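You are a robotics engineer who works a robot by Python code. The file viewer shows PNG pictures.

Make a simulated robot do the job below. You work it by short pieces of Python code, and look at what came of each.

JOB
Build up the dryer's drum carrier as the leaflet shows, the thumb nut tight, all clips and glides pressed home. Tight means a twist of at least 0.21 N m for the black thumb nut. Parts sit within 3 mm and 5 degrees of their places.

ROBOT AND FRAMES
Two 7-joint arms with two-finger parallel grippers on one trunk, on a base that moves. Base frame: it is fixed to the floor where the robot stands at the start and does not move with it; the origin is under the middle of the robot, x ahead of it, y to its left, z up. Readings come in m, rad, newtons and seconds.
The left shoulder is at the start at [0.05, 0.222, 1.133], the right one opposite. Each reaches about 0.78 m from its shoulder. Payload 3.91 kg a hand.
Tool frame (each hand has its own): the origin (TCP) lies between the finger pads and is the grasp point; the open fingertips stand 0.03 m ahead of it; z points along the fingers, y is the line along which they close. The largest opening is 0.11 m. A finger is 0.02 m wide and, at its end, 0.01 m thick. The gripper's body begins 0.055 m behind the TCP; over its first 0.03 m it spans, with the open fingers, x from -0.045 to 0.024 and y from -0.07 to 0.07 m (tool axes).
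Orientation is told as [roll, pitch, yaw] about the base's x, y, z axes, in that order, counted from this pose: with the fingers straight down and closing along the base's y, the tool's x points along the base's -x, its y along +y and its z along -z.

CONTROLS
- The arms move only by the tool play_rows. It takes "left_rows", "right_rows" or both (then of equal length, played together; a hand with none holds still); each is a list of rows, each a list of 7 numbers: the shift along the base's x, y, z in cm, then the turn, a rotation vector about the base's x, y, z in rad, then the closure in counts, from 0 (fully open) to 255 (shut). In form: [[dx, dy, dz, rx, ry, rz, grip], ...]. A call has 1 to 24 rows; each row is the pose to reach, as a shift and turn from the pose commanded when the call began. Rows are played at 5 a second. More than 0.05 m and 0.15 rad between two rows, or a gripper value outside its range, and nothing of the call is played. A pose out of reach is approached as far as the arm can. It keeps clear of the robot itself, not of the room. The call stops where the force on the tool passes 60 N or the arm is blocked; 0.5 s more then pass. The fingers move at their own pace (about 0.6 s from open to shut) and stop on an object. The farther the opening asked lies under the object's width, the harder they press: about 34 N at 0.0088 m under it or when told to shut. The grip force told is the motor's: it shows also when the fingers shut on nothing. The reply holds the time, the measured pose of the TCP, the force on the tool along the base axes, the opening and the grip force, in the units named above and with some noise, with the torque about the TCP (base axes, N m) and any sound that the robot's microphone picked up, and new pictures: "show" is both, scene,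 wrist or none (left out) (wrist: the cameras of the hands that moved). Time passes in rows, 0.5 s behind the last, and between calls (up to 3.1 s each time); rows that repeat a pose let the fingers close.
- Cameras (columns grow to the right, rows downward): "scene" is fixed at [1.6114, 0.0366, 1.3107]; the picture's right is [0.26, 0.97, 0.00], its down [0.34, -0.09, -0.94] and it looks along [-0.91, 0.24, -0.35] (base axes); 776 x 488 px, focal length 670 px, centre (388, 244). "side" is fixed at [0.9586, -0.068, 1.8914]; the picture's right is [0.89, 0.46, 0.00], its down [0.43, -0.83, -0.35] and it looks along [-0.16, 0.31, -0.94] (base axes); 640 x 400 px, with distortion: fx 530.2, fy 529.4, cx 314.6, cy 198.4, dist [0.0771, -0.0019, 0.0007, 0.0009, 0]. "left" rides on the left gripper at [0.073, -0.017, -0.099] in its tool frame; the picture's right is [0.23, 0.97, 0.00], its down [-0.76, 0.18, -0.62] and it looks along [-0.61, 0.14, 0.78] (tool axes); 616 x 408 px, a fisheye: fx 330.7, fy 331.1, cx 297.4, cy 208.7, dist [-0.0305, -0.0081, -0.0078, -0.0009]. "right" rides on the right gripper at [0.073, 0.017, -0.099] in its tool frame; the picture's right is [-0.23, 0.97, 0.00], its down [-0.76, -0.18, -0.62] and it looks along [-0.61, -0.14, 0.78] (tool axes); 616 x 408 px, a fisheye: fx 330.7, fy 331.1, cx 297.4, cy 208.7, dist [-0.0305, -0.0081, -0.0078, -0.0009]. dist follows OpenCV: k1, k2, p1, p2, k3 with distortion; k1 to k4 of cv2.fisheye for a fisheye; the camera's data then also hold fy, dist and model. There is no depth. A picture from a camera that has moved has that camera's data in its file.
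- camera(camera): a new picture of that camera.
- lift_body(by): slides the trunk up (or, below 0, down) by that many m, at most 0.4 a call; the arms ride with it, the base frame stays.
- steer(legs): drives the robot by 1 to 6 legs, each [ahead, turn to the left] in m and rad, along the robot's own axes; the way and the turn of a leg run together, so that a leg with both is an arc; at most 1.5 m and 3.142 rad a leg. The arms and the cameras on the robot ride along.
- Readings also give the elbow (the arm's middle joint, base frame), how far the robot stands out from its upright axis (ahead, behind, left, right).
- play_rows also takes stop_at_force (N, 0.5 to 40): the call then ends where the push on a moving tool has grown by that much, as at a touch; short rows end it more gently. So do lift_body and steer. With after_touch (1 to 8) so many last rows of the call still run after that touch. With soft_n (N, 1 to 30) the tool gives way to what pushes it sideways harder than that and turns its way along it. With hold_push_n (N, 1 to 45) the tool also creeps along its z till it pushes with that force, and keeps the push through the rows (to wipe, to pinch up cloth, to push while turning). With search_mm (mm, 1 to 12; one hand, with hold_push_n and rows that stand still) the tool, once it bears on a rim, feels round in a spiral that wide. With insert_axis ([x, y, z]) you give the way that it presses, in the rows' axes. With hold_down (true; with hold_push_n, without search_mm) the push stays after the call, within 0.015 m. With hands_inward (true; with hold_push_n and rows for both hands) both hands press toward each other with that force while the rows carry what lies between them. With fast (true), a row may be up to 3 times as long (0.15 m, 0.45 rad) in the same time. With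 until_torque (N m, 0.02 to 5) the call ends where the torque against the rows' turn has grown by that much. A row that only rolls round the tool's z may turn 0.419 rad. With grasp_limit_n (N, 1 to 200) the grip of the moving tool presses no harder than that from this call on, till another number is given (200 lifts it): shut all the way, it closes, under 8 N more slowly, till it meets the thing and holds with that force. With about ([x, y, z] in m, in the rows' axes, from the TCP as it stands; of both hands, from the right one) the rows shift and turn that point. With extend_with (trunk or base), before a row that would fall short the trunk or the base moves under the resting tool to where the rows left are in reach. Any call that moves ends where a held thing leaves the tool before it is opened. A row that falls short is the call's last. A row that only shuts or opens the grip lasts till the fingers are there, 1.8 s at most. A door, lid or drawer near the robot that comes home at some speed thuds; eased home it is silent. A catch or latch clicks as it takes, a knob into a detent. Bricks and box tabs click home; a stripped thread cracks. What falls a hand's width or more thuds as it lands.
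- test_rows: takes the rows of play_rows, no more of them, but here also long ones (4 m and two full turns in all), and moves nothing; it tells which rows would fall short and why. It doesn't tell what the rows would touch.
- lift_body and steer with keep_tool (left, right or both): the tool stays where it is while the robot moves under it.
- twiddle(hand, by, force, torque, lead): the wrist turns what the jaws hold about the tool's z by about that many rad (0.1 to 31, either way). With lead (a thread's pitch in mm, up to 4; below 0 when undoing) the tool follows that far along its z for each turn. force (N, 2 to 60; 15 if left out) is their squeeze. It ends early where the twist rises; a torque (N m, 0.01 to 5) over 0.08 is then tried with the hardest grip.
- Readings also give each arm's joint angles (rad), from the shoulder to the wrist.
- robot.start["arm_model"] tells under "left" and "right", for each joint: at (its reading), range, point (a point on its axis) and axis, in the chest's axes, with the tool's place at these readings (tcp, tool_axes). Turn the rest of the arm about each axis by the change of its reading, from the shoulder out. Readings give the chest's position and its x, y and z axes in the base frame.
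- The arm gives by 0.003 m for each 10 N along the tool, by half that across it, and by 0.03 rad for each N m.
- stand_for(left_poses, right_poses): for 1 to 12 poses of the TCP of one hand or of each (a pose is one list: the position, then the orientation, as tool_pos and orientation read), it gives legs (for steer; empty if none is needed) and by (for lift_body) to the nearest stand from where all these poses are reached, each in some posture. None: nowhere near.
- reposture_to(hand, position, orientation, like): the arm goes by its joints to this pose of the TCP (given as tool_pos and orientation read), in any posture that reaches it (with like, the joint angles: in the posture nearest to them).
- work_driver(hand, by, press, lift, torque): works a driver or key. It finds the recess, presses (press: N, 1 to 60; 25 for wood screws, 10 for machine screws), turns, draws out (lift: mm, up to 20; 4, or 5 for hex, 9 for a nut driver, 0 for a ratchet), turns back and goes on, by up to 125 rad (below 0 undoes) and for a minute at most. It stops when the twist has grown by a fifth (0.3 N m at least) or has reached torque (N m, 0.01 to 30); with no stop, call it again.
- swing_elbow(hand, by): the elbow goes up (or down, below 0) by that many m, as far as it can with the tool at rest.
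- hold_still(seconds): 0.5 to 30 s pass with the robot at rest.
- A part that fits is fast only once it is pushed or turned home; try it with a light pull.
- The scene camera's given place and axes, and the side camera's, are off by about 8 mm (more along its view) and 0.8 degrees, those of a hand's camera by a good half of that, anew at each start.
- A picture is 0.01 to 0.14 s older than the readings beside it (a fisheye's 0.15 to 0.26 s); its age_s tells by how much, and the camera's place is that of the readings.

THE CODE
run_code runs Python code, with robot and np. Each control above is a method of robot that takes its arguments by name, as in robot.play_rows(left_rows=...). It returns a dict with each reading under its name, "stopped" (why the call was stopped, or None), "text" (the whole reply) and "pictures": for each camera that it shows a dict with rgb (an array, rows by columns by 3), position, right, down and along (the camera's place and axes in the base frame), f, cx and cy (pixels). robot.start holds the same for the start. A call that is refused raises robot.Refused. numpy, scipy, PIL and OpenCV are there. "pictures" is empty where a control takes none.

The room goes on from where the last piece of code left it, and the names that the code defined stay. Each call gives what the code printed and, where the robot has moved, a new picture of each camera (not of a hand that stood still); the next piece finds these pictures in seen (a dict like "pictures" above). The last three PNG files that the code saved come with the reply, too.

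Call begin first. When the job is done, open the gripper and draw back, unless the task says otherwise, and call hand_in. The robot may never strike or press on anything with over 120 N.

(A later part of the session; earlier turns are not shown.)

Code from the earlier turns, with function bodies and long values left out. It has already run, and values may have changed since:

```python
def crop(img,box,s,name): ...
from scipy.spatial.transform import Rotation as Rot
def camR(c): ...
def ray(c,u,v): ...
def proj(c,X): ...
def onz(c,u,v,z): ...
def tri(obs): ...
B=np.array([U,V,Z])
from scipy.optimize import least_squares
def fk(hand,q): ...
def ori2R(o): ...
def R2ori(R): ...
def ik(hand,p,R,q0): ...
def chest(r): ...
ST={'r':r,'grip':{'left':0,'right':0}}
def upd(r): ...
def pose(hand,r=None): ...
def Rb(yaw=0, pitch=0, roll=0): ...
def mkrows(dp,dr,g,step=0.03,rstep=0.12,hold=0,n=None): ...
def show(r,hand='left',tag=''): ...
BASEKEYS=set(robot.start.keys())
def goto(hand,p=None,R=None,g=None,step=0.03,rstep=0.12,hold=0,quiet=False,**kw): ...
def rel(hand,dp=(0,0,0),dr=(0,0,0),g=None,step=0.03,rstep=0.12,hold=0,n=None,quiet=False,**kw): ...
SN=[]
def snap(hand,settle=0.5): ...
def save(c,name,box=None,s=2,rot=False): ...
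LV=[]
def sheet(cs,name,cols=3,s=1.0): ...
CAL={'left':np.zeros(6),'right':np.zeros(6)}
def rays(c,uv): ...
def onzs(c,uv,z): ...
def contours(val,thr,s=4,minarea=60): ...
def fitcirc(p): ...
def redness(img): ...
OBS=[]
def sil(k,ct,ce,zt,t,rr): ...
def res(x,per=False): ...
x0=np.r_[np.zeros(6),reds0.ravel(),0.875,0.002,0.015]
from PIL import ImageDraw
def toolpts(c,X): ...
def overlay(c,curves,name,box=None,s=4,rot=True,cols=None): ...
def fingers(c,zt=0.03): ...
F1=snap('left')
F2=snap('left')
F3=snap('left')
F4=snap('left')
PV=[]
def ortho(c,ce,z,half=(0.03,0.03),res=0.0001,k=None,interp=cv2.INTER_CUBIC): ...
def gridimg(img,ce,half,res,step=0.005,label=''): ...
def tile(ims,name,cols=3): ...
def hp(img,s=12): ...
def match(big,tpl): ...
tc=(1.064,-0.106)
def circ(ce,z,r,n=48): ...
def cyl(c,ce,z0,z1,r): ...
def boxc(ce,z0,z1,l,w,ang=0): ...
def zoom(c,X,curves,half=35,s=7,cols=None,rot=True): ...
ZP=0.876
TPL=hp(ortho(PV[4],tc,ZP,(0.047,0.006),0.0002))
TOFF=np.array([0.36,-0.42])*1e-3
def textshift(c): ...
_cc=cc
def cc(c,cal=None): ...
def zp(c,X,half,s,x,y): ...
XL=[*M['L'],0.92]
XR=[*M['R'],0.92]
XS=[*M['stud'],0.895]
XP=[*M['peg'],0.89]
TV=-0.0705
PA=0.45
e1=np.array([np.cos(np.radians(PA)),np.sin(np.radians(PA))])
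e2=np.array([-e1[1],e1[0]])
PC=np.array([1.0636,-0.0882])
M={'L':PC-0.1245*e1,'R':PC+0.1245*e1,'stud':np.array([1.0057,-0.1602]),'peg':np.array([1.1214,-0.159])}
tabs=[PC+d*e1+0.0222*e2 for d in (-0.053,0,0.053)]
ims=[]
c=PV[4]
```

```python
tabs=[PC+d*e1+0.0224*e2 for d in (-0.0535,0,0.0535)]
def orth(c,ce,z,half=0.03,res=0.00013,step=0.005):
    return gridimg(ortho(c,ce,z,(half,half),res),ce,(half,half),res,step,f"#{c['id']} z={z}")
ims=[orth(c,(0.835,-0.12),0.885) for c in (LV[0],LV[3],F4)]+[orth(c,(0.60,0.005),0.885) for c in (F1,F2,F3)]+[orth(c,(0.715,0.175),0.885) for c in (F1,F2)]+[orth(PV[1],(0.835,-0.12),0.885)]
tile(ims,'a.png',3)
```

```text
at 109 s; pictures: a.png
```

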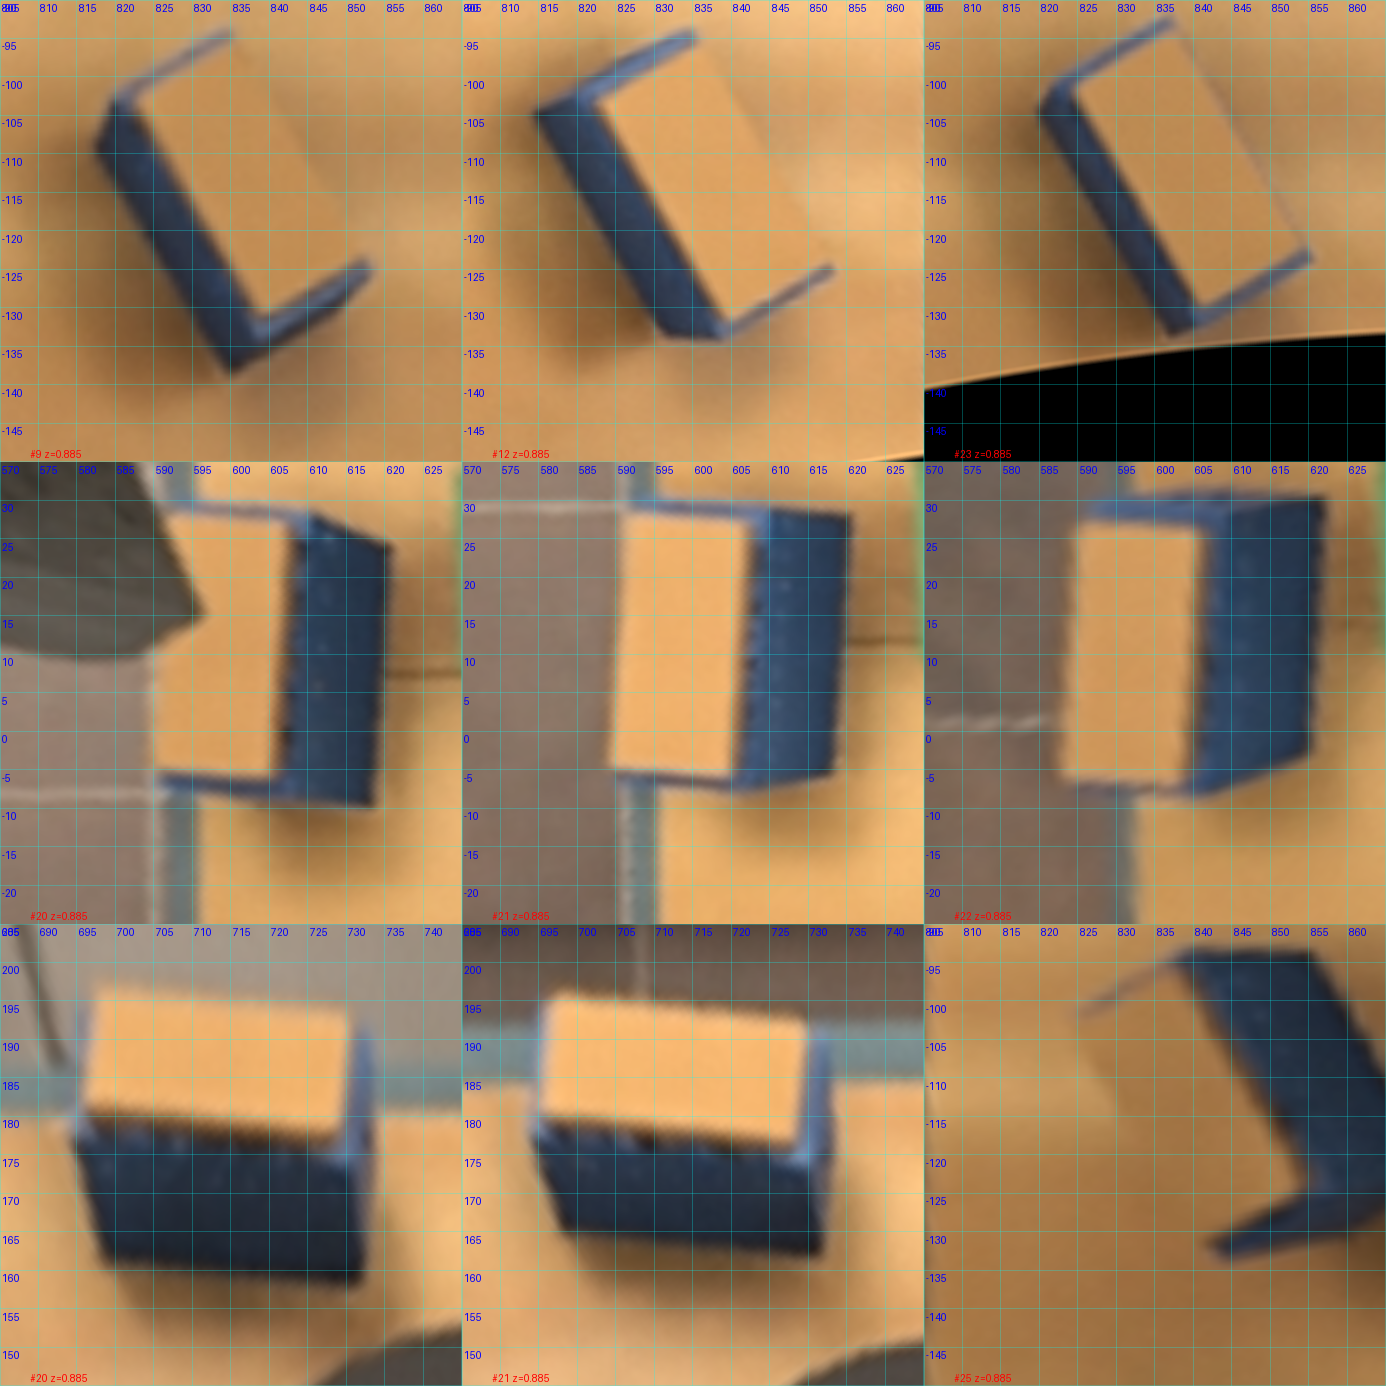

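```python
def G(gap): return int(round(255*(1-gap/0.11)))
_show=show
def show(r,hand='left',tag=''):
    p,R=pose(hand,r)
    yaw=np.degrees(np.arctan2(-R[1,1],-R[0,1])); tilt=np.degrees(R[:2,2])
    ex={k:v for k,v in r.items() if k not in BASEKEYS and 'allow' not in k and 'stops so' not in k and not ('mean force' in k)}
    F=r.get(hand+'_mean force',r[hand+'_force'])
    print(tag,hand,'p',(p*1e3).round(1),'yaw %.2f'%yaw,'lean',tilt.round(2),'F',(B@np.array(F)).round(1),'T',(B@np.array(r[hand+'_torque'])).round(2),'gap %.1f'%(r[hand+'_finger_gap']*1e3),'gf',r[hand+'_grip_force'],('STOP '+r['stopped']) if r['stopped'] else '',ex or '')
ZB=0.865
def glide(ce,z0,ang): return boxc(ce,z0,z0+0.020,0.036,0.0175,ang)+boxc(ce,z0+0.0225,z0+0.0225,0.032,0.0155,ang)[:1]
gA=np.array([0.8367,-0.114])
goto('left',[1.0,-0.11,1.0],Rb(10),g=G(0.04),quiet=True)
goto('left',[*gA,0.99],Rb(30.6),quiet=True)
goto('left',[*gA,0.935],Rb(30.6))
c=snap('left')
zoom(c,[*gA,0.88],glide(gA,ZB,-59.4)+fingers(c),70,7).save('a.png')
```

```text
left p [ 837.1 -112.6  935.4] yaw 30.57 lean [-0.38 -0.03] F [0.4 0.6 0.7] T [ 0.01  0.02 -0.01] gap 40.2 gf 0.1
at 113 s; pictures: scene, left, side, a.png
```

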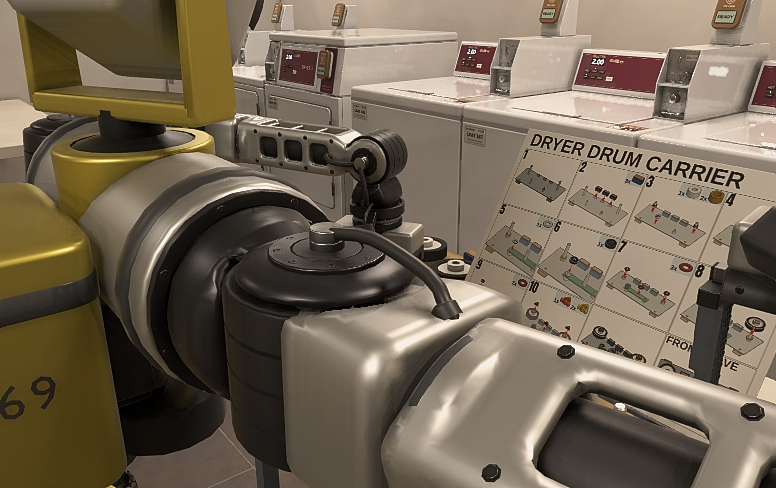

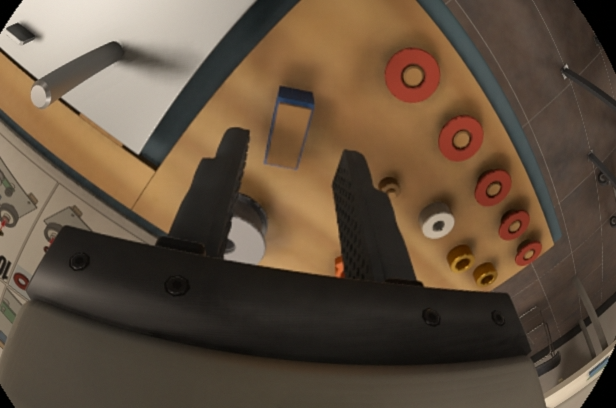

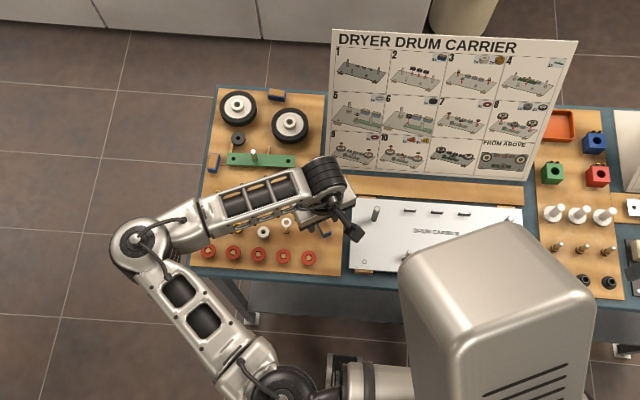

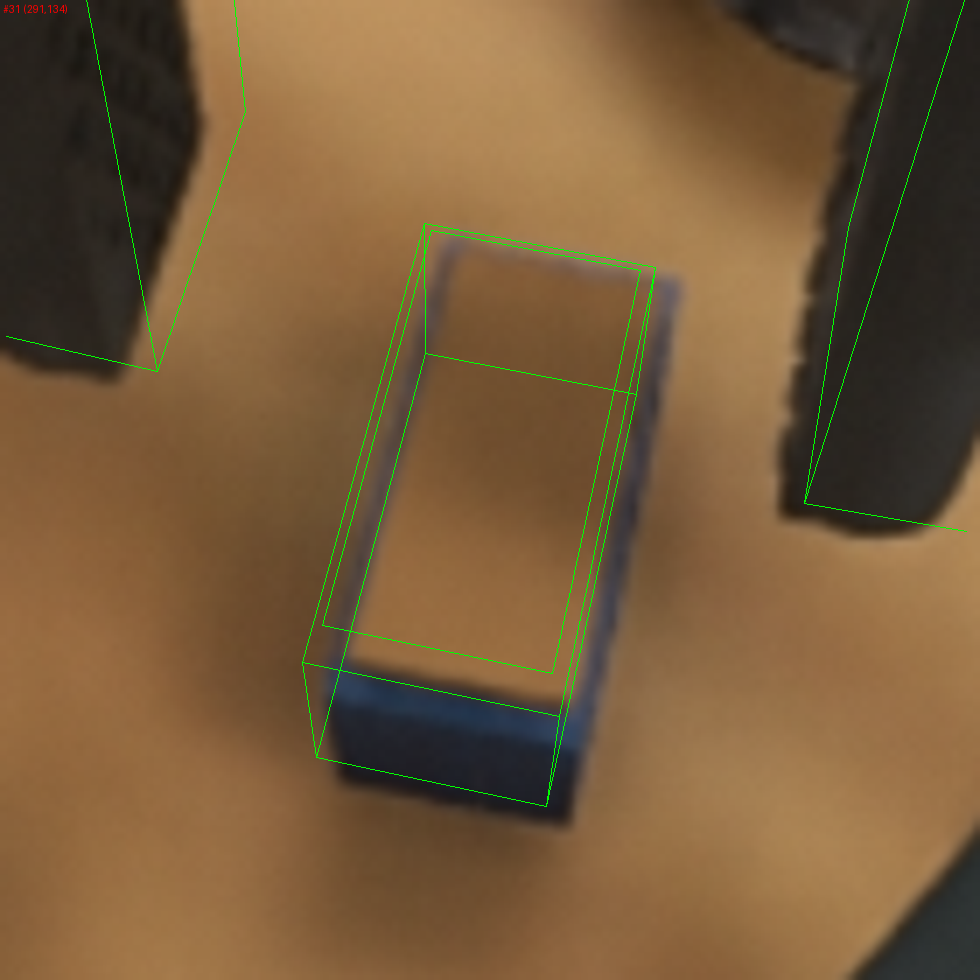

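```python
for c_ in [x for x in SN if x['hand']=='left']:
    pt=c_['tR'].T@(B@c_['position']-c_['tp']); Rt=c_['tR'].T@B@camR(c_).T
    print(c_['id'],(pt*1e3).round(1),np.degrees(Rot.from_matrix(Rt).as_rotvec()).round(2),c_['age_s'],c_['gap'])
```

```text
9 [ 74.1 -14.8 -98.6] [-32.54 -25.8   73.89] 0.211 0.1099
10 [ 73.1 -15.4 -96.7] [-32.5  -25.9   73.89] 0.238 0.1099
11 [ 73.1 -16.2 -98.3] [-32.45 -25.67  73.66] 0.24 0.1099
12 [ 73.8 -15.3 -96.2] [-32.55 -25.81  73.86] 0.22 0.1099
13 [ 73.6 -15.6 -97.4] [-32.43 -25.88  73.82] 0.21 0.1099
14 [ 72.  -17.  -98.5] [-32.58 -25.92  73.86] 0.216 0.1099
15 [ 71.9 -18.6 -98.3] [-32.53 -25.87  73.85] 0.225 0.1099
16 [ 73.2 -18.6 -96.8] [-32.52 -25.85  73.63] 0.214 0.1099
17 [ 73.  -17.7 -97.1] [-32.53 -25.67  73.68] 0.221 0.1099
18 [ 72.2 -18.2 -97.5] [-32.51 -25.83  73.8 ] 0.239 0.1099
19 [ 72.9 -15.5 -97.4] [-32.59 -25.79  73.77] 0.224 0.1099
20 [ 72.7 -18.  -97.3] [-32.47 -25.78  73.7 ] 0.23 0.1099
21 [ 72.6 -17.3 -97.9] [-32.41 -25.72  73.63] 0.222 0.1099
22 [ 72.3 -17.9 -98.4] [-32.48 -25.76  73.69] 0.242 0.1099
23 [ 73.3 -16.5 -98.1] [-32.65 -25.77  73.84] 0.241 0.0235
24 [ 73.5 -15.8 -97.5] [-32.66 -25.76  73.9 ] 0.213 0.1095
25 [ 73.8 -17.2 -97.3] [-32.58 -25.81  73.71] 0.212 0.1095
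26 [ 73.2 -15.6 -97.9] [-32.45 -25.77  73.83] 0.211 0.1095
27 [ 71.5 -18.3 -97.9] [-32.53 -25.86  73.66] 0.226 0.1095
28 [ 72. -18. -98.] [-32.39 -25.81  73.79] 0.236 0.1095
29 [ 74.1 -16.2 -99.9] [-32.43 -25.79  73.79] 0.225 0.1095
30 [ 72.2 -16.3 -97.9] [-32.6  -25.73  73.74] 0.212 0.1095
31 [ 73.8 -15.5 -96.9] [-32.47 -25.9   73.6 ] 0.24 0.0402
at 113 s; pictures: none, as the robot has not moved
```

```python
Ls=[x for x in SN if x['hand']=='left']
pt0=np.mean([c_['tR'].T@(B@c_['position']-c_['tp']) for c_ in Ls],0)
Rt0=Rot.from_matrix([c_['tR'].T@B@camR(c_).T for c_ in Ls]).mean().as_matrix()
def cc2(c,cal,w=1.0):
    o=dict(c); Rw=c['tR']@Rt0; pos=c['tp']+c['tR']@pt0
    pos=w*pos+(1-w)*(B@c['position'])
    o['position']=pos+Rw@cal[:3]; Rn=Rw@Rot.from_rotvec(cal[3:6]).as_matrix(); o['right'],o['down'],o['along']=Rn.T; return o
for w in (1.0,0.5,0.0):
    def res2(x):
        cal=x[:6]; ce=x[6:16].reshape(5,2); zt,t,rr=x[16:19]
        ks=[cc2(c,cal,w) for c in LV]
        return np.concatenate([sil(ks[i],ct,ce[j],zt,t,rr)*1e3 for i,j,ct in OBS])
    s2=least_squares(res2,x0,x_scale=0.001,loss='soft_l1',f_scale=0.2); print(w,s2.x,np.std(s2.fun))
print(pt0)
for c_ in Ls: print(c_['id'],((B@c_['position']-c_['tp']-c_['tR']@np.array([0.073,-0.017,-0.099]))*1e3).round(1),c_['tp'].round(2))
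```

```text
1.0 [ 0.0016 -0.0002  0.001  -0.0037  0.0031  0.0019  0.6156 -0.1812  0.6657 -0.1807  0.7158 -0.1802  0.7657 -0.1798  0.8151 -0.1793  0.8741  0.0016  0.015 ] 0.549816034047912
0.5 [ 0.0023  0.0006  0.0014 -0.0021 -0.0001  0.0016  0.6152 -0.1808  0.6652 -0.1804  0.7151 -0.18    0.7648 -0.1795  0.8143 -0.1792  0.8748  0.0017  0.0149] 0.43605846444894275
0.0 [ 0.0029  0.0012  0.0028  0.0011 -0.0018  0.0009  0.6155 -0.1805  0.6651 -0.1802  0.7146 -0.1797  0.764  -0.1791  0.8133 -0.1789  0.8752  0.0017  0.0148] 0.5111654347434198
[ 0.073  -0.0168 -0.0977]
9 [-2.2 -1.1 -0.4] [ 0.77 -0.13  1.04]
10 [-1.6 -0.1 -2.3] [ 0.73 -0.14  0.96]
11 [-0.8  0.1 -0.7] [ 0.73 -0.18  0.96]
12 [-1.4 -1.7 -2.5] [ 0.73 -0.09  0.98]
13 [-0.5 -1.4 -1.6] [ 0.7  -0.15  0.97]
14 [-1.   0.  -0.5] [ 0.7  -0.16  0.97]
15 [-1.1  1.4 -1.1] [ 0.73 -0.16  0.98]
16 [-1.   1.3 -2.2] [ 0.72 -0.19  0.98]
17 [-0.8  0.1 -1.9] [ 0.74 -0.17  1.  ]
18 [-1.1  1.2 -1.3] [ 0.7  -0.12  1.03]
19 [-1.  -0.3 -1.9] [ 0.76 -0.12  0.98]
20 [ 0.8  0.7 -1.7] [0.7  0.03 1.  ]
21 [ 0.   0.7 -1. ] [0.7  0.09 1.02]
22 [-0.8  0.9 -0.6] [0.7  0.04 0.99]
23 [-0.5 -0.3 -0.9] [ 0.78 -0.08  1.  ]
24 [-1.2 -0.5 -1.5] [ 0.95 -0.09  0.99]
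25 [ 0.8  0.2 -1.7] [ 0.96 -0.11  0.99]
26 [-1.4 -0.2 -1.1] [ 1.04 -0.13  0.99]
27 [-1.4  1.4 -1.1] [ 1.06 -0.09  0.97]
28 [-1.  1. -1.] [ 1.06 -0.16  0.96]
29 [-1.3  0.4  0.9] [ 1.1  -0.12  0.97]
30 [-0.2  1.  -1.1] [ 1.17 -0.1   0.99]
31 [-0.9 -1.5 -2.1] [ 0.84 -0.11  0.94]
at 113 s; pictures: none, as the robot has not moved
```

```python
cum=np.zeros(3); T=[]
for d in [(0,0,0.01),(0.005,0,0),(0,0.005,0),(-0.005,0,0),(0,-0.005,0),(0.001,0,0),(0.001,0,0),(-0.001,0,0),(-0.001,0,0),(0,0.001,0),(0,-0.001,0),(0,0,0)]:
    r=rel('left',d,quiet=True); cum=cum+d; pa=pose('left')[0]
    c=snap('left'); T.append((cum.copy(),pa,c))
def redc(k,c,near):
    best=None
    for ct in contours(redness(c['rgb']),0.02,minarea=200):
        ce,rr,sd=fitcirc(onzs(k,ct,0.8735))
        if np.linalg.norm(ce-near)<0.02: best=ce
    return best
k0=cc(T[0][2]); p0=T[0][2]['tp']-T[0][0]
for cum_,pa,c in T:
    k=dict(k0); k['position']=k0['position']+cum_-T[0][0]
    print((cum_*1e3),'reply',((pa-p0-cum_)*1e3).round(1),'held',((c['tp']-p0-cum_)*1e3).round(1),'cam',((cc(c)['position']-k['position'])*1e3).round(1),'seen',((redc(k,c,[0.814,-0.179])-[0.814,-0.179])*1e3).round(2),c['q'])
```

```text
[ 0.  0. 10.] reply [ 0.3 -0.3  0. ] held [0. 0. 0.] cam [0. 0. 0.] seen [-1.17  0.35] [ 1.468  0.925 -1.527  2.056 -1.646  1.571 -1.478]
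[ 5.  0. 10.] reply [-0.4 -0.9  1.1] held [-0.4 -0.9  1. ] cam [-0.4 -0.5 -0.8] seen [-0.89  0.68] [ 1.468  0.911 -1.527  2.056 -1.648  1.573 -1.464]
[ 5.  5. 10.] reply [-0.5 -0.8  0.2] held [-0.7 -1.   0.3] cam [ 0.5 -1.5 -1.6] seen [-1.07  0.68] [ 1.468  0.902 -1.525  2.037 -1.648  1.573 -1.477]
[ 0.  5. 10.] reply [-2.1 -1.   1. ] held [-1.8 -1.1  0.9] cam [ 0.8 -0.7 -1.2] seen [-1.11  0.24] [ 1.468  0.916 -1.525  2.037 -1.646  1.571 -1.491]
[ 0.  0. 10.] reply [-2.1 -1.6  1.2] held [-1.9 -1.6  1.1] cam [-0.1 -0.1 -1.5] seen [-0.89  0.13] [ 1.466  0.927 -1.524  2.056 -1.648  1.573 -1.48 ]
[ 1.  0. 10.] reply [-1.7 -1.   0.3] held [-1.6 -1.1  0.3] cam [ 0.7 -0.9 -1.3] seen [-0.75  0.76] [ 1.466  0.925 -1.525  2.059 -1.648  1.573 -1.477]
[ 2.  0. 10.] reply [-2.2 -0.   1.4] held [-2.2 -0.   1.5] cam [ 0.7  0.7 -1.8] seen [-0.31 -0.05] [ 1.466  0.922 -1.524  2.054 -1.648  1.573 -1.477]
[ 1.  0. 10.] reply [-1.3 -1.3  2. ] held [-1.5 -1.3  1.9] cam [ 1.1 -2.5 -1.8] seen [-0.88  0.81] [ 1.466  0.925 -1.524  2.059 -1.648  1.573 -1.475]
[ 0.  0. 10.] reply [-0.8  0.4  1.5] held [-0.9  0.4  1.5] cam [ 0.4 -0.1 -2. ] seen [-0.99  0.18] [ 1.466  0.927 -1.524  2.056 -1.648  1.573 -1.48 ]
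[ 0.  1. 10.] reply [-2.2 -0.7  1.1] held [-2.2 -0.7  1.1] cam [ 0.4 -1.7 -1.3] seen [-0.18  0.57] [ 1.466  0.927 -1.524  2.054 -1.648  1.573 -1.484]
[ 0.  0. 10.] reply [-1.7 -1.4  0.3] held [-1.6 -1.4  0.3] cam [ 0.2 -1.1 -2.4] seen [-1.01  0.24] [ 1.464  0.927 -1.524  2.056 -1.648  1.573 -1.48 ]
[ 0.  0. 10.] reply [-1.6 -1.4  0.3] held [-1.5 -1.3  0.3] cam [ 0.2 -1.1 -2.4] seen [-1.02  0.22] [ 1.464  0.927 -1.524  2.056 -1.648  1.573 -1.48 ]
at 125 s; pictures: scene, left, side
```

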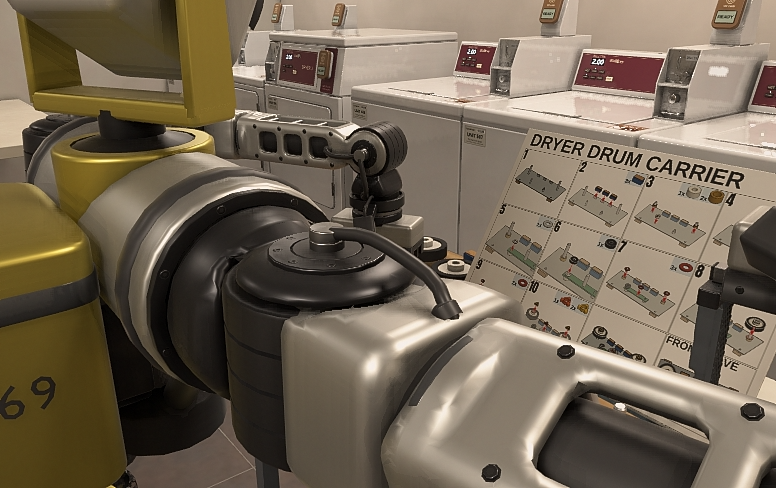

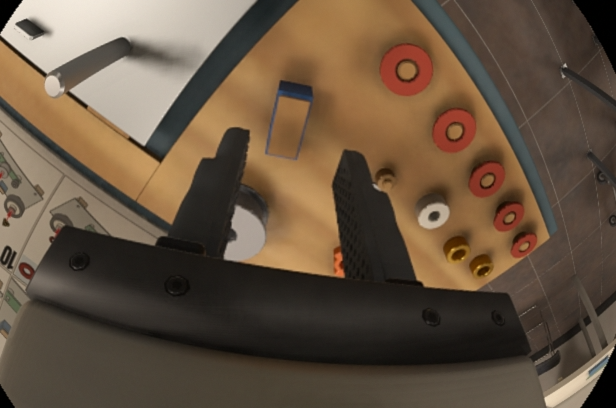

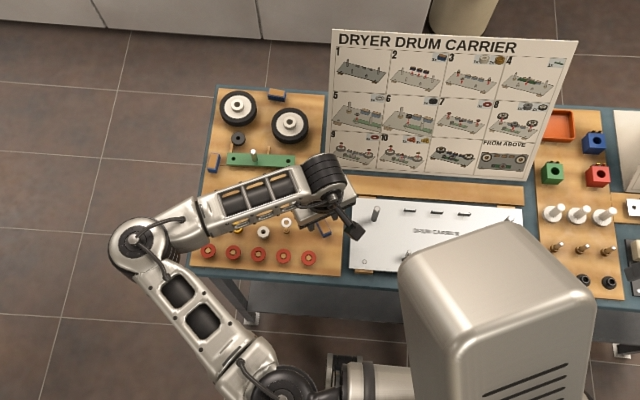

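```python
CMD={}
def resetcmd(hand):
    p,R=pose(hand); CMD[hand]={'p':p,'R':R,'n':1}
def fuse(hand,p,R):
    c=CMD[hand]; c['n']=min(c['n']+1,14); c['p']=c['p']+(p-c['p'])/c['n']
    c['R']=Rot.from_rotvec(Rot.from_matrix(R@c['R'].T).as_rotvec()/c['n']).as_matrix()@c['R']
def play(hand,rows,free=True,quiet=False,**kw):
    r=upd(robot.play_rows(**{hand+'_rows':rows},**kw))
    ST['grip'][hand]=rows[-1][6]
    special=any(k in kw for k in ('hold_push_n','soft_n','about','extend_with'))
    if r['stopped'] or special: resetcmd(hand)
    else:
        c=CMD[hand]; l=np.array(rows[-1],float)
        c['p']=c['p']+B@l[:3]/100; c['R']=Rot.from_rotvec(B@l[3:6]).as_matrix()@c['R']
        p,R=pose(hand)
        if np.linalg.norm(p-c['p'])>0.004 and free: print('  (off cmd by',((p-c['p'])*1e3).round(1),')')
        elif free and np.linalg.norm(l[:3])>0.05: fuse(hand,p,R)
    if not quiet or r['stopped']: show(r,hand)
    return r
def rel(hand,dp=(0,0,0),dr=(0,0,0),g=None,step=0.03,rstep=0.12,hold=0,n=None,**kw):
    g=ST['grip'][hand] if g is None else g
    return play(hand,mkrows(np.array(dp,float),np.array(dr,float),g,step,rstep,hold,n),**kw)
def goto(hand,p=None,R=None,g=None,step=0.03,rstep=0.12,hold=0,**kw):
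    g=ST['grip'][hand] if g is None else g
    for it in range(6):
        c=CMD[hand]
        dp=np.zeros(3) if p is None else np.array(p,float)-c['p']
        dr=np.zeros(3) if R is None else Rot.from_matrix(R@c['R'].T).as_rotvec()
        rows=mkrows(dp,dr,g,step,rstep,hold)
        r=play(hand,rows[:24],**kw)
        if len(rows)<=24 or r['stopped']: break
    return r
NOM={}
for hd,sg in (('left',-1),('right',1)):
    Ls=[x for x in SN if x['hand']==hd]
    NOM[hd]=(np.mean([c_['tR'].T@(B@c_['position']-c_['tp']) for c_ in Ls],0),Rot.from_matrix([c_['tR'].T@B@camR(c_).T for c_ in Ls]).mean().as_matrix())
print(NOM)
NOM['left']=(np.array([0.073,-0.017,-0.0985]),NOM['left'][1]); NOM['right']=(np.array([0.073,0.017,-0.0985]),NOM['right'][1])
def settool(c,cmdp=None,gain=0.45):
    pt,Rt=NOM[c['hand']]
    if 'tp_raw' not in c: c['tp_raw'],c['tR_raw']=c['tp'],c['tR']
    R2=B@camR(c).T@Rt.T; R=Rot.from_matrix([c['tR_raw'],R2]).mean().as_matrix()
    p2=B@c['position']-R@pt; m=(p2+c['tp_raw'])/2
    c['tR']=R; c['meas']=m; c['tp']=m if cmdp is None else cmdp+gain*(m-cmdp)
    return p2
for c_ in SN: settool(c_); c_.pop('sh',None)
def cc(c,cal=None):
    cal=CAL[c['hand']] if cal is None else cal
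    pt,Rt=NOM[c['hand']]; o=dict(c)
    o['position']=c['tp']+c['tR']@(pt+cal[:3])-np.r_[c.get('sh',[0,0]),0]
    Rn=c['tR']@Rot.from_rotvec(cal[3:6]).as_matrix()@Rt
    o['right'],o['down'],o['along']=Rn.T; return o
def snap(hand,settle=0.5,free=True):
    r=upd(robot.hold_still(seconds=settle))
    c=dict(robot.camera(camera=hand)['pictures'][hand])
    c['hand']=hand; c['tp'],c['tR']=pose(hand); c['gap']=r[hand+'_finger_gap']; c['q']=np.array(r[hand+'_joint angles'])
    p2=settool(c)
    if free:
        fuse(hand,p2,c['tR']); settool(c,CMD[hand]['p'].copy())
    c['cmd']=CMD[hand]['p'].copy(); c['cmdR']=CMD[hand]['R'].copy()
    c['id']=len(SN); SN.append(c); return c
resetcmd('left'); resetcmd('right')
CMD['left']['p']=p0+cum+np.array([-0.0011,-0.0009,0.0009]); CMD['left']['n']=8
LV2=[]
views=[([0.78,-0.15,0.96],Rb(20,0),40),([0.72,-0.17,0.94],Rb(0,0),20),([0.72,-0.20,0.95],Rb(0,20),0),([0.72,-0.13,0.97],Rb(5,-15),60),([0.72,-0.15,1.03],Rb(45,0),110),
([0.69,-0.18,0.94],Rb(90,0),110),([0.68,-0.17,0.96],Rb(90,0,15),110),([0.70,-0.17,0.96],Rb(90,0,-15),110),([0.70,-0.20,0.95],Rb(135,0),110),([0.72,-0.19,0.94],Rb(180,0),110),([0.72,-0.21,1.02],Rb(180,0),110),([0.75,-0.19,0.95],Rb(225,0),110),([0.75,-0.18,0.97],Rb(265,0),110),([0.72,-0.2,0.98],Rb(160,-12),110),([0.72,-0.2,0.98],Rb(60,12),110)]
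for p,R,gp in views:
    r=goto('left',p,R,g=G(gp/1000),quiet=True)
    if r['stopped']: break
    c=snap('left'); LV2.append(c); print(((c['meas']-c['cmd'])*1e3).round(1),np.degrees(Rot.from_matrix(c['tR']@c['cmdR'].T).as_rotvec()).round(2))
```

```text
{'left': (array([ 0.0727, -0.0165, -0.0977]), array([[ 0.2271, -0.7613, -0.6073],
       [ 0.9739,  0.1778,  0.1413],
       [ 0.0004, -0.6235,  0.7818]])), 'right': (array([ 0.074 ,  0.0175, -0.1004]), array([[-0.2271, -0.7614, -0.6073],
       [ 0.9739, -0.1774, -0.1418],
       [ 0.0002, -0.6236,  0.7818]]))}
[-0.5  0.9 -1.1] [-0.06 -0.07  0.23]
[-0.2  0.8 -0.3] [ 0.01 -0.27  0.14]
  (off cmd by [-0.2  4.6 -2.3] )
[-0.9  4.1 -2. ] [-2.85  0.05  0.22]
  (off cmd by [0.8 4.2 0.8] )
[-0.6  4.3 -0.5] [-2.57 -0.27  0.14]
  (off cmd by [-0.5  4.6 -1.4] )
[-0.5  4.1 -1.4] [-1.83 -1.53  0.35]
[-1.3  2.9 -0.3] [-0.15 -2.34  0.29]
[-0.8  3.2 -1.1] [ 0.07 -1.68  0.53]
[-0.7  2.9 -0.8] [ 0.05 -1.5  -0.36]
[-1.2  2.5 -1.2] [ 1.03 -0.91  0.05]
[-0.2  3.  -0.6] [ 1.24  0.05 -0.09]
[ 0.3  1.1 -1.3] [ 0.91 -0.07 -0.  ]
[-0.4  1.  -1. ] [0.53 0.55 0.13]
[-0.9  0.8 -0.1] [0.03 0.68 0.01]
[ 0.3  1.3 -0.7] [ 0.43 -0.16 -0.08]
[ 0.8  0.8 -0.5] [-0.26 -0.71 -0.02]
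at 158 s; pictures: scene, left, side
```

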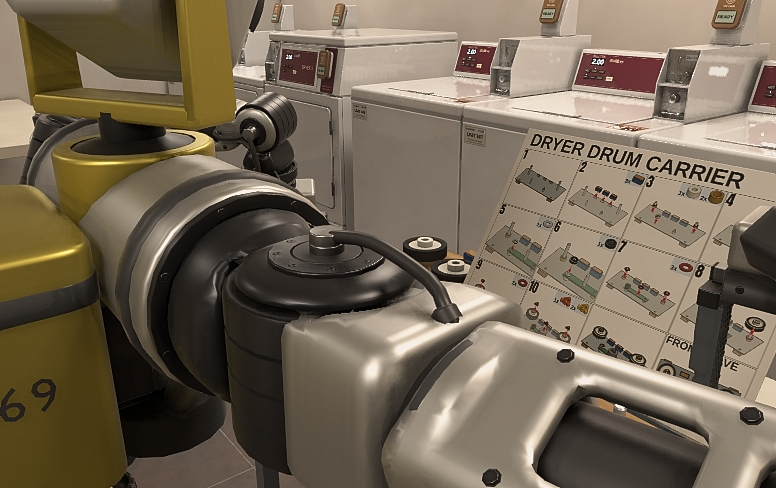

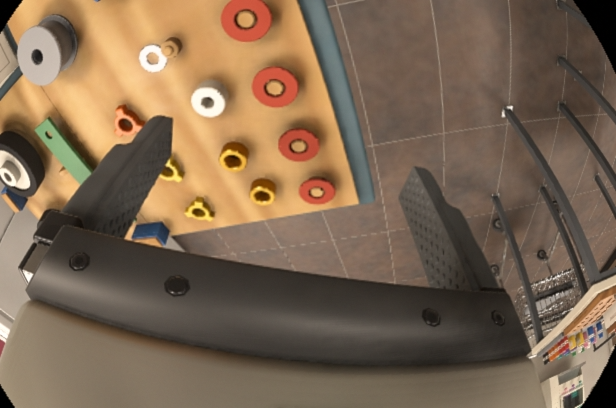

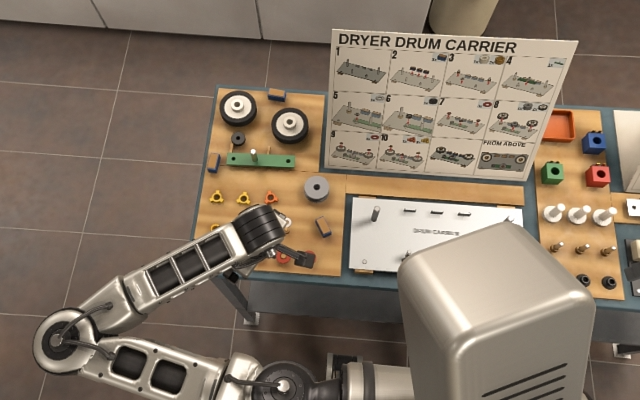

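```python
def play(hand,rows,free=True,quiet=False,**kw):
    r=upd(robot.play_rows(**{hand+'_rows':rows},**kw))
    ST['grip'][hand]=rows[-1][6]
    special=any(k in kw for k in ('hold_push_n','soft_n','about','extend_with'))
    if r['stopped'] or special: resetcmd(hand)
    else:
        c=CMD[hand]; l=np.array(rows[-1],float)
        c['p']=c['p']+B@l[:3]/100; c['R']=Rot.from_rotvec(B@l[3:6]).as_matrix()@c['R']
        p,R=pose(hand); ang=Rot.from_matrix(R@c['R'].T).magnitude()
        if free and (np.linalg.norm(p-c['p'])>0.0035 or ang>0.014):
            print('  (off cmd by',((p-c['p'])*1e3).round(1),round(np.degrees(ang),2),'-> reset)'); resetcmd(hand); quiet=False
        elif free and np.linalg.norm(l[:3])>0.05: fuse(hand,p,R)
    if not quiet or r['stopped']: show(r,hand)
    return r
resetcmd('left')
for c in LV2: c['tp']=c['meas']
ALLV=LV+LV2
reds=np.array([[0.6152,-0.1808],[0.6652,-0.1804],[0.7151,-0.18],[0.7648,-0.1795],[0.8143,-0.1792]])
CAL['left']=np.zeros(6); OBS=[]
for i,c in enumerate(ALLV):
    k=cc(c)
    for ct in contours(redness(c['rgb']),0.02,minarea=200):
        if ct[:,1].min()<1.5: continue
        ce,rr,sd=fitcirc(onzs(k,ct,0.875)); j=np.argmin(np.linalg.norm(reds-ce,axis=1))
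        if np.linalg.norm(reds[j]-ce)<0.02 and sd<0.0005: OBS.append((i,j,ct[::16]))
nV=len(ALLV)
def res3(x):
    cal=x[:6]; ce=x[6:16].reshape(5,2); zt,t,rr=x[16:19]; dv=x[19:].reshape(nV,6); ks=[]
    for c,d in zip(ALLV,dv):
        o=dict(c); o['tp']=c['tp']+d[:3]; o['tR']=Rot.from_rotvec(d[3:]).as_matrix()@c['tR']; ks.append(cc(o,cal))
    return np.concatenate([sil(ks[i],ct,ce[j],zt,t,rr)/0.0005 for i,j,ct in OBS]+[(dv[:,:3]/0.0005).ravel(),(dv[:,3:]/0.001).ravel()])
s3=least_squares(res3,np.r_[np.zeros(6),reds.ravel(),0.874,0.0016,0.015,np.zeros(6*nV)],x_scale=0.001,max_nfev=15)
sd=np.sqrt(np.diag(np.linalg.inv(s3.jac.T@s3.jac)))
print(s3.x[:19]); print(sd[:19]*1e3); print(s3.x[19:].reshape(nV,6).std(0)*1e3, np.std(s3.fun))
CAL['left']=s3.x[:6]
ims=[]
for c in LV2[:5]:
    for sg in (1,-1): ims.append(zoom(c,toolpts(c,[0,sg*c['gap']/2,0.03]),fingers(c),24,6))
tile(ims,'a.png',4)
```

```text
[-0.0018  0.0033  0.0009  0.0005  0.0027  0.0041  0.6157 -0.1804  0.6654 -0.1801  0.7151 -0.1798  0.7648 -0.1795  0.8145 -0.1792  0.8752  0.0016  0.0148]
[0.2964 0.2389 0.7557 0.7387 1.2348 2.4019 0.3439 0.3002 0.2165 0.1941 0.1226 0.1214 0.1514 0.1443 0.2678 0.2372 0.6053 0.0873 0.0442]
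[0.39   0.4447 0.3343 0.1701 0.1985 0.5229] 0.2989715812490603
at 158 s; pictures: a.png
```

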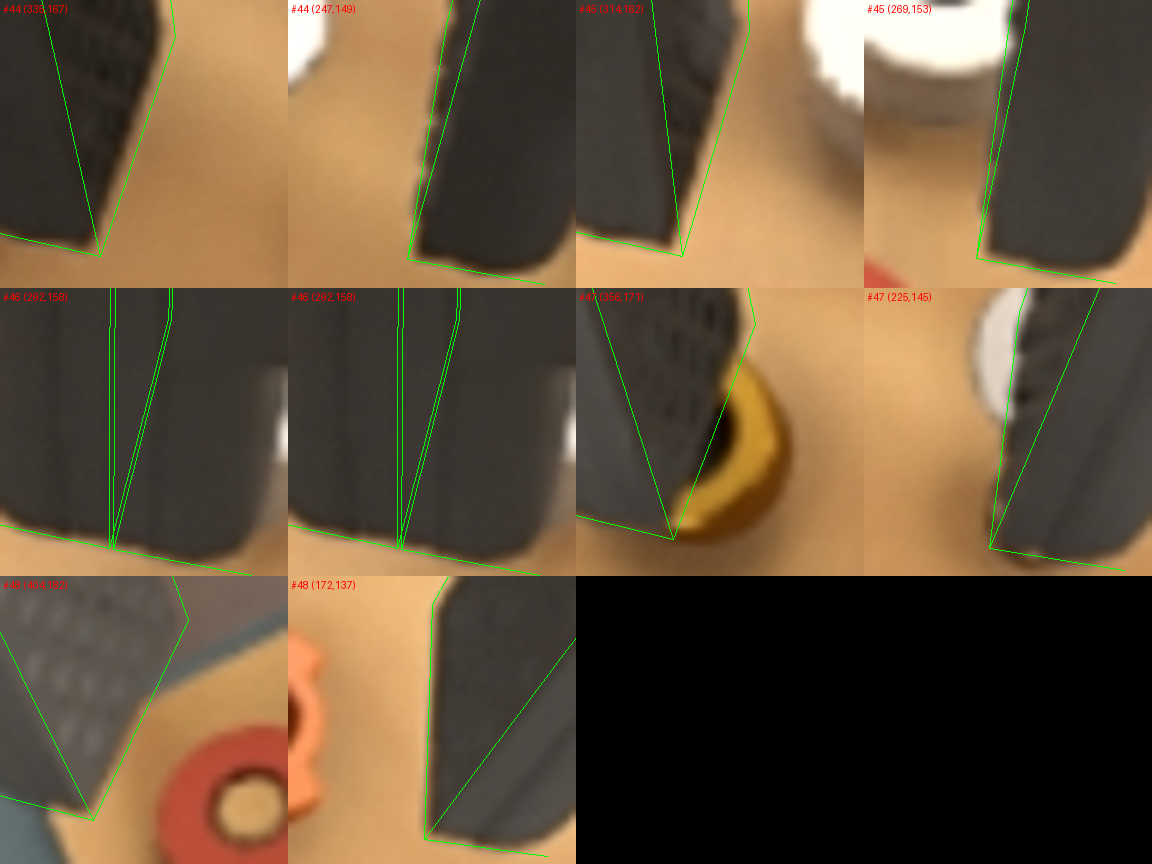

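```python
def touch(hand,maxd=0.02,step=0.001,f=3.0,d=(0,0,-1),g=None,**kw):
    p0=CMD[hand]['p'].copy(); n=int(min(24,np.ceil(maxd/step)))
    return rel(hand,np.array(d)*maxd,n=n,g=g,stop_at_force=f,free=False,**kw)
gA=np.array([0.8375,-0.1145])
goto('left',[*gA,0.98],Rb(30.6),g=G(0.032),quiet=True)
goto('left',[*gA,0.93],quiet=True)
c=snap('left')
im1=zoom(c,[*gA,0.88],glide(gA,0.866,-59.4)+fingers(c),60,6)
goto('left',[*gA,0.905],quiet=True)
c=snap('left'); print(c['tp'])
im2=zoom(c,[*gA,0.88],glide(gA,0.866,-59.4)+fingers(c),60,6)
r=touch('left',0.016); print(r['text'])
r=upd(robot.hold_still(seconds=0.6)); show(r)
tile([im1,im2],'a.png',2)
```

```text
[ 0.8368 -0.1144  0.905 ]
 left p [ 837.5 -114.4  896.3] yaw 31.03 lean [-0.15 -0.09] F [-0.7 -0.3  0.7] T [0.   0.   0.02] gap 32.4 gf 0.0 STOP stopped in row 12 (left hand): the force on the tool changed by as much as was asked; the commanded pose now lies on the row's line, as far along as the tool got {'stopped in row 12 (left hand)': "the force on the tool changed by as much as was asked; the commanded pose now lies on the row's line, as far along as the tool got"}
time: 164.3
left_tool_pos: [0.816, 0.2205, 0.8963]
left_orientation: [0.003, 0.0, 2.512]
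left_force: [-0.5, -0.5, 0.7]
left_torque: [0.0, 0.0, 0.02]
left_finger_gap: 0.0324
left_grip_force: 0.0
left_joint angles: [1.089, 0.888, -1.25, 2.03, -1.864, 1.646, -1.518]
left_elbow: [0.6506, -0.014, 1.0695]
right_tool_pos: [1.3493, 0.3523, 1.0902]
right_orientation: [-0.001, -0.004, 2.144]
right_force: [0.0, -0.4, -0.3]
right_torque: [-0.03, -0.02, -0.01]
right_finger_gap: 0.1102
right_grip_force: 0.0
right_joint angles: [1.525, 1.48, -1.049, 2.196, -1.285, 1.953, -2.546]
right_elbow: [1.587, 0.2327, 1.1665]
left joints allow a turn about the tool's z of: [1.396, -4.712]
trunk travel left (down, up): [-0.401, 0.082]
robot x, y, heading: [1.1457, -0.0557, 1.967]
stands out: [0.434, 0.293, 0.507, 0.581]
chest position: [1.1466, -0.057, 1.158]
chest axes: [[-0.3893, 0.9211, 0.0], [-0.9211, -0.3893, 0.0], [0.0, 0.0, 1.0]]
stops so far: 1
stopped in row 12 (left hand): the force on the tool changed by as much as was asked; the commanded pose now lies on the row's line, as far along as the tool got
 left p [ 837.5 -114.3  896.3] yaw 31.03 lean [-0.15 -0.09] F [-0.1 -0.2  0.3] T [ 0.04 -0.02  0.  ] gap 32.4 gf 0.0
at 165 s; pictures: scene, left, side, a.png
```

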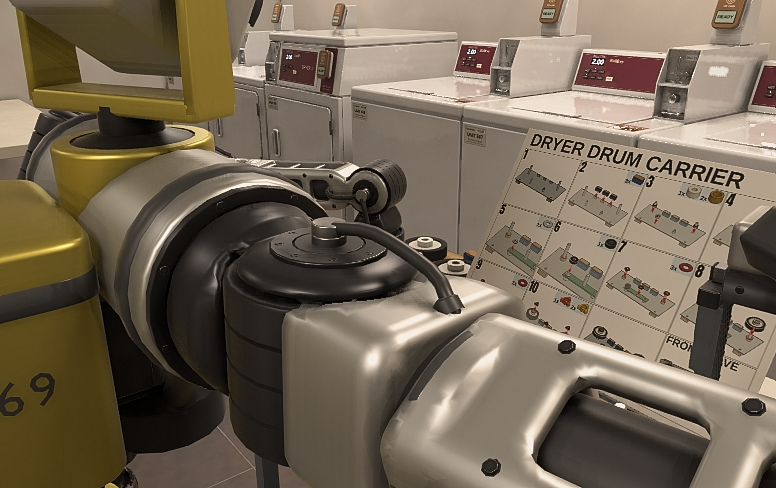

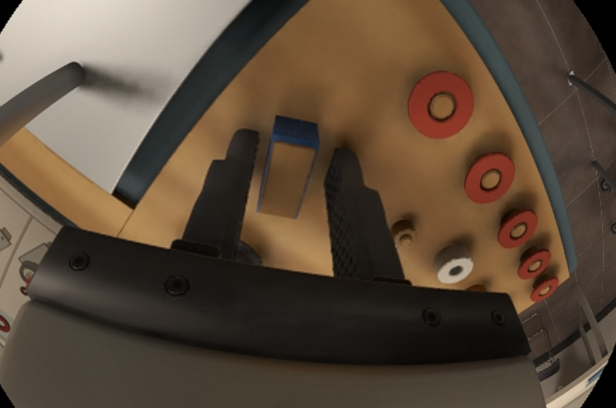

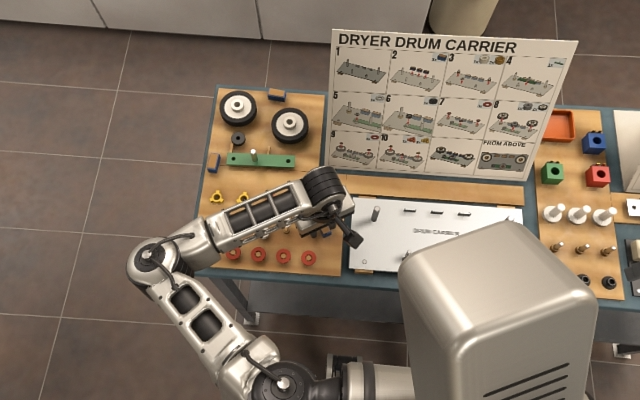

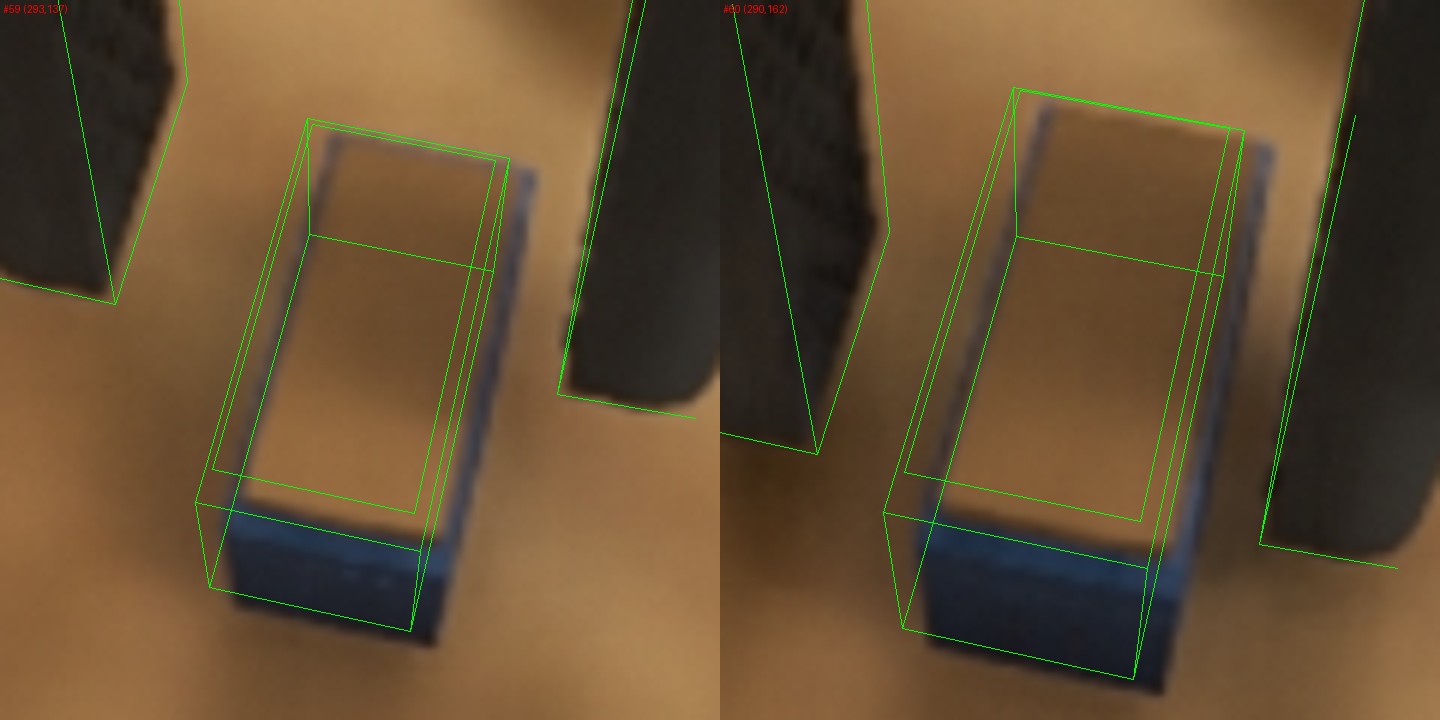

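```python
ZB=0.866
def zpx(c,uv,half,s,x,y): return np.array([uv[0]+half-x/s-0.5,uv[1]+half-y/s-0.5])
c=SN[60]; k=cc(c)
fb=[onz(k,*zpx(c,(290,162),60,6,*p),ZB) for p in [(205,645),(445,693)]]
for h in (0.019,0.020,0.021):
    tp_=[onz(k,*zpx(c,(290,162),60,6,*p),ZB+h) for p in [(198,540),(463,598),(555,147),(320,103)]]
    print(h,np.array(tp_)[:,:2].ravel()*1e3,np.mean(tp_,0),[round(np.linalg.norm(tp_[i]-tp_[i-1])*1e3,1) for i in range(4)])
print(fb,np.linalg.norm(fb[0]-fb[1]))
def play(hand,rows,free=True,quiet=False,**kw):
    r=upd(robot.play_rows(**{hand+'_rows':rows},**kw))
    ST['grip'][hand]=rows[-1][6]; c=CMD[hand]; l=np.array(rows[-1],float)
    special=any(k in kw for k in ('hold_push_n','soft_n','about','extend_with'))
    if r['stopped'] and "lies on the row's line" in r['stopped'] and not special and np.linalg.norm(l[3:6])<1e-6 and np.linalg.norm(l[:3])>0:
        d=B@l[:3]/np.linalg.norm(l[:3]); c['p']=c['p']+d*((pose(hand)[0]-c['p'])@d); c['n']=min(c['n'],3)
    elif r['stopped'] or special: resetcmd(hand)
    else:
        c['p']=c['p']+B@l[:3]/100; c['R']=Rot.from_rotvec(B@l[3:6]).as_matrix()@c['R']
        p,R=pose(hand); ang=Rot.from_matrix(R@c['R'].T).magnitude()
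        if free and (np.linalg.norm(p-c['p'])>0.0035 or ang>0.014):
            print('  (off cmd by',((p-c['p'])*1e3).round(1),round(np.degrees(ang),2),'-> reset)'); resetcmd(hand); quiet=False
        elif free and np.linalg.norm(l[:3])>0.05: fuse(hand,p,R)
    if not quiet or r['stopped']: show(r,hand)
    return r
def show(r,hand='left',tag=''):
    p,R=pose(hand,r)
    yaw=np.degrees(np.arctan2(-R[1,1],-R[0,1])); tilt=np.degrees(R[:2,2])
    ex={k:v for k,v in r.items() if k not in BASEKEYS and 'allow' not in k and 'stops so' not in k and 'mean force' not in k and not k.startswith('stopped')}
    F=r.get(hand+'_mean force',r[hand+'_force'])
    print(tag,hand,'p',(p*1e3).round(1),'yaw %.2f'%yaw,'lean',tilt.round(2),'F',(B@np.array(F)).round(1),'T',(B@np.array(r[hand+'_torque'])).round(2),'gap %.1f'%(r[hand+'_finger_gap']*1e3),'gf',r[hand+'_grip_force'],('STOP '+r['stopped'][:160]) if r['stopped'] else '',ex or '')
CMD['left'].update(p=np.r_[SN[60]['cmd'][:2],0.8963],R=SN[60]['cmdR'],n=4)
```

```text
0.019 [ 841.7822 -133.9775  857.0129 -125.1548  838.0788  -93.5182  822.675  -102.5819] [ 0.8399 -0.1138  0.885 ] [np.float64(36.8), np.float64(17.6), np.float64(36.9), np.float64(17.9)]
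0.02 [ 842.1528 -134.2676  857.2541 -125.52    838.4809  -94.1522  823.208  -103.1389] [ 0.8403 -0.1143  0.886 ] [np.float64(36.4), np.float64(17.5), np.float64(36.6), np.float64(17.7)]
0.021 [ 842.5235 -134.5578  857.4953 -125.8852  838.883   -94.7862  823.741  -103.6959] [ 0.8407 -0.1147  0.887 ] [np.float64(36.1), np.float64(17.3), np.float64(36.2), np.float64(17.6)]
[array([ 0.8413, -0.1342,  0.866 ]), array([ 0.8566, -0.1248,  0.866 ])] 0.01796062943265448
at 165 s; pictures: none, as the robot has not moved
```

```python
def glide(ce,z0,ang): return boxc(ce,z0,z0+0.0187,0.0368,0.0178,ang)+boxc(ce,z0+0.0215,z0+0.0215,0.033,0.0158,ang)[:1]
gA=np.array([0.8397,-0.1136])
goto('left',[*gA,0.901],Rb(30.8),n=None) if False else goto('left',[*gA,0.901],Rb(30.8))
rel('left',g=255,hold=4)
rel('left',(0,0,0.03),step=0.01,quiet=True)
c=snap('left'); show(ST['r'])
def held(c,curves_tool): return [toolpts(c,x) for x in curves_tool]
def glideT(x=0,y=0,zb=0.035,ang=0):
    return [np.c_[k[:,0],k[:,1],zb-k[:,2]] for k in glide((x,y),0,ang)]
zoom(c,toolpts(c,[0,0,0.025]),held(c,glideT()),60,8).save('a.png')
```

```text
left p [ 840.6 -114.6  900.2] yaw 30.57 lean [-0.05 -0.03] F [-0.7 -0.4  0.6] T [0.01 0.01 0.  ] gap 32.4 gf 0.0  
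 left p [ 840.6 -114.7  900.2] yaw 30.57 lean [-0.05 -0.03] F [-0.2 -0.  -0.2] T [0.04 0.01 0.01] gap 17.1 gf 34.4  
 left p [ 839.4 -115.1  930. ] yaw 30.57 lean [-0.05 -0.03] F [-0.2 -0.5  0.2] T [ 0.01 -0.    0.  ] gap 17.1 gf 33.9
at 168 s; pictures: scene, left, side, a.png
```

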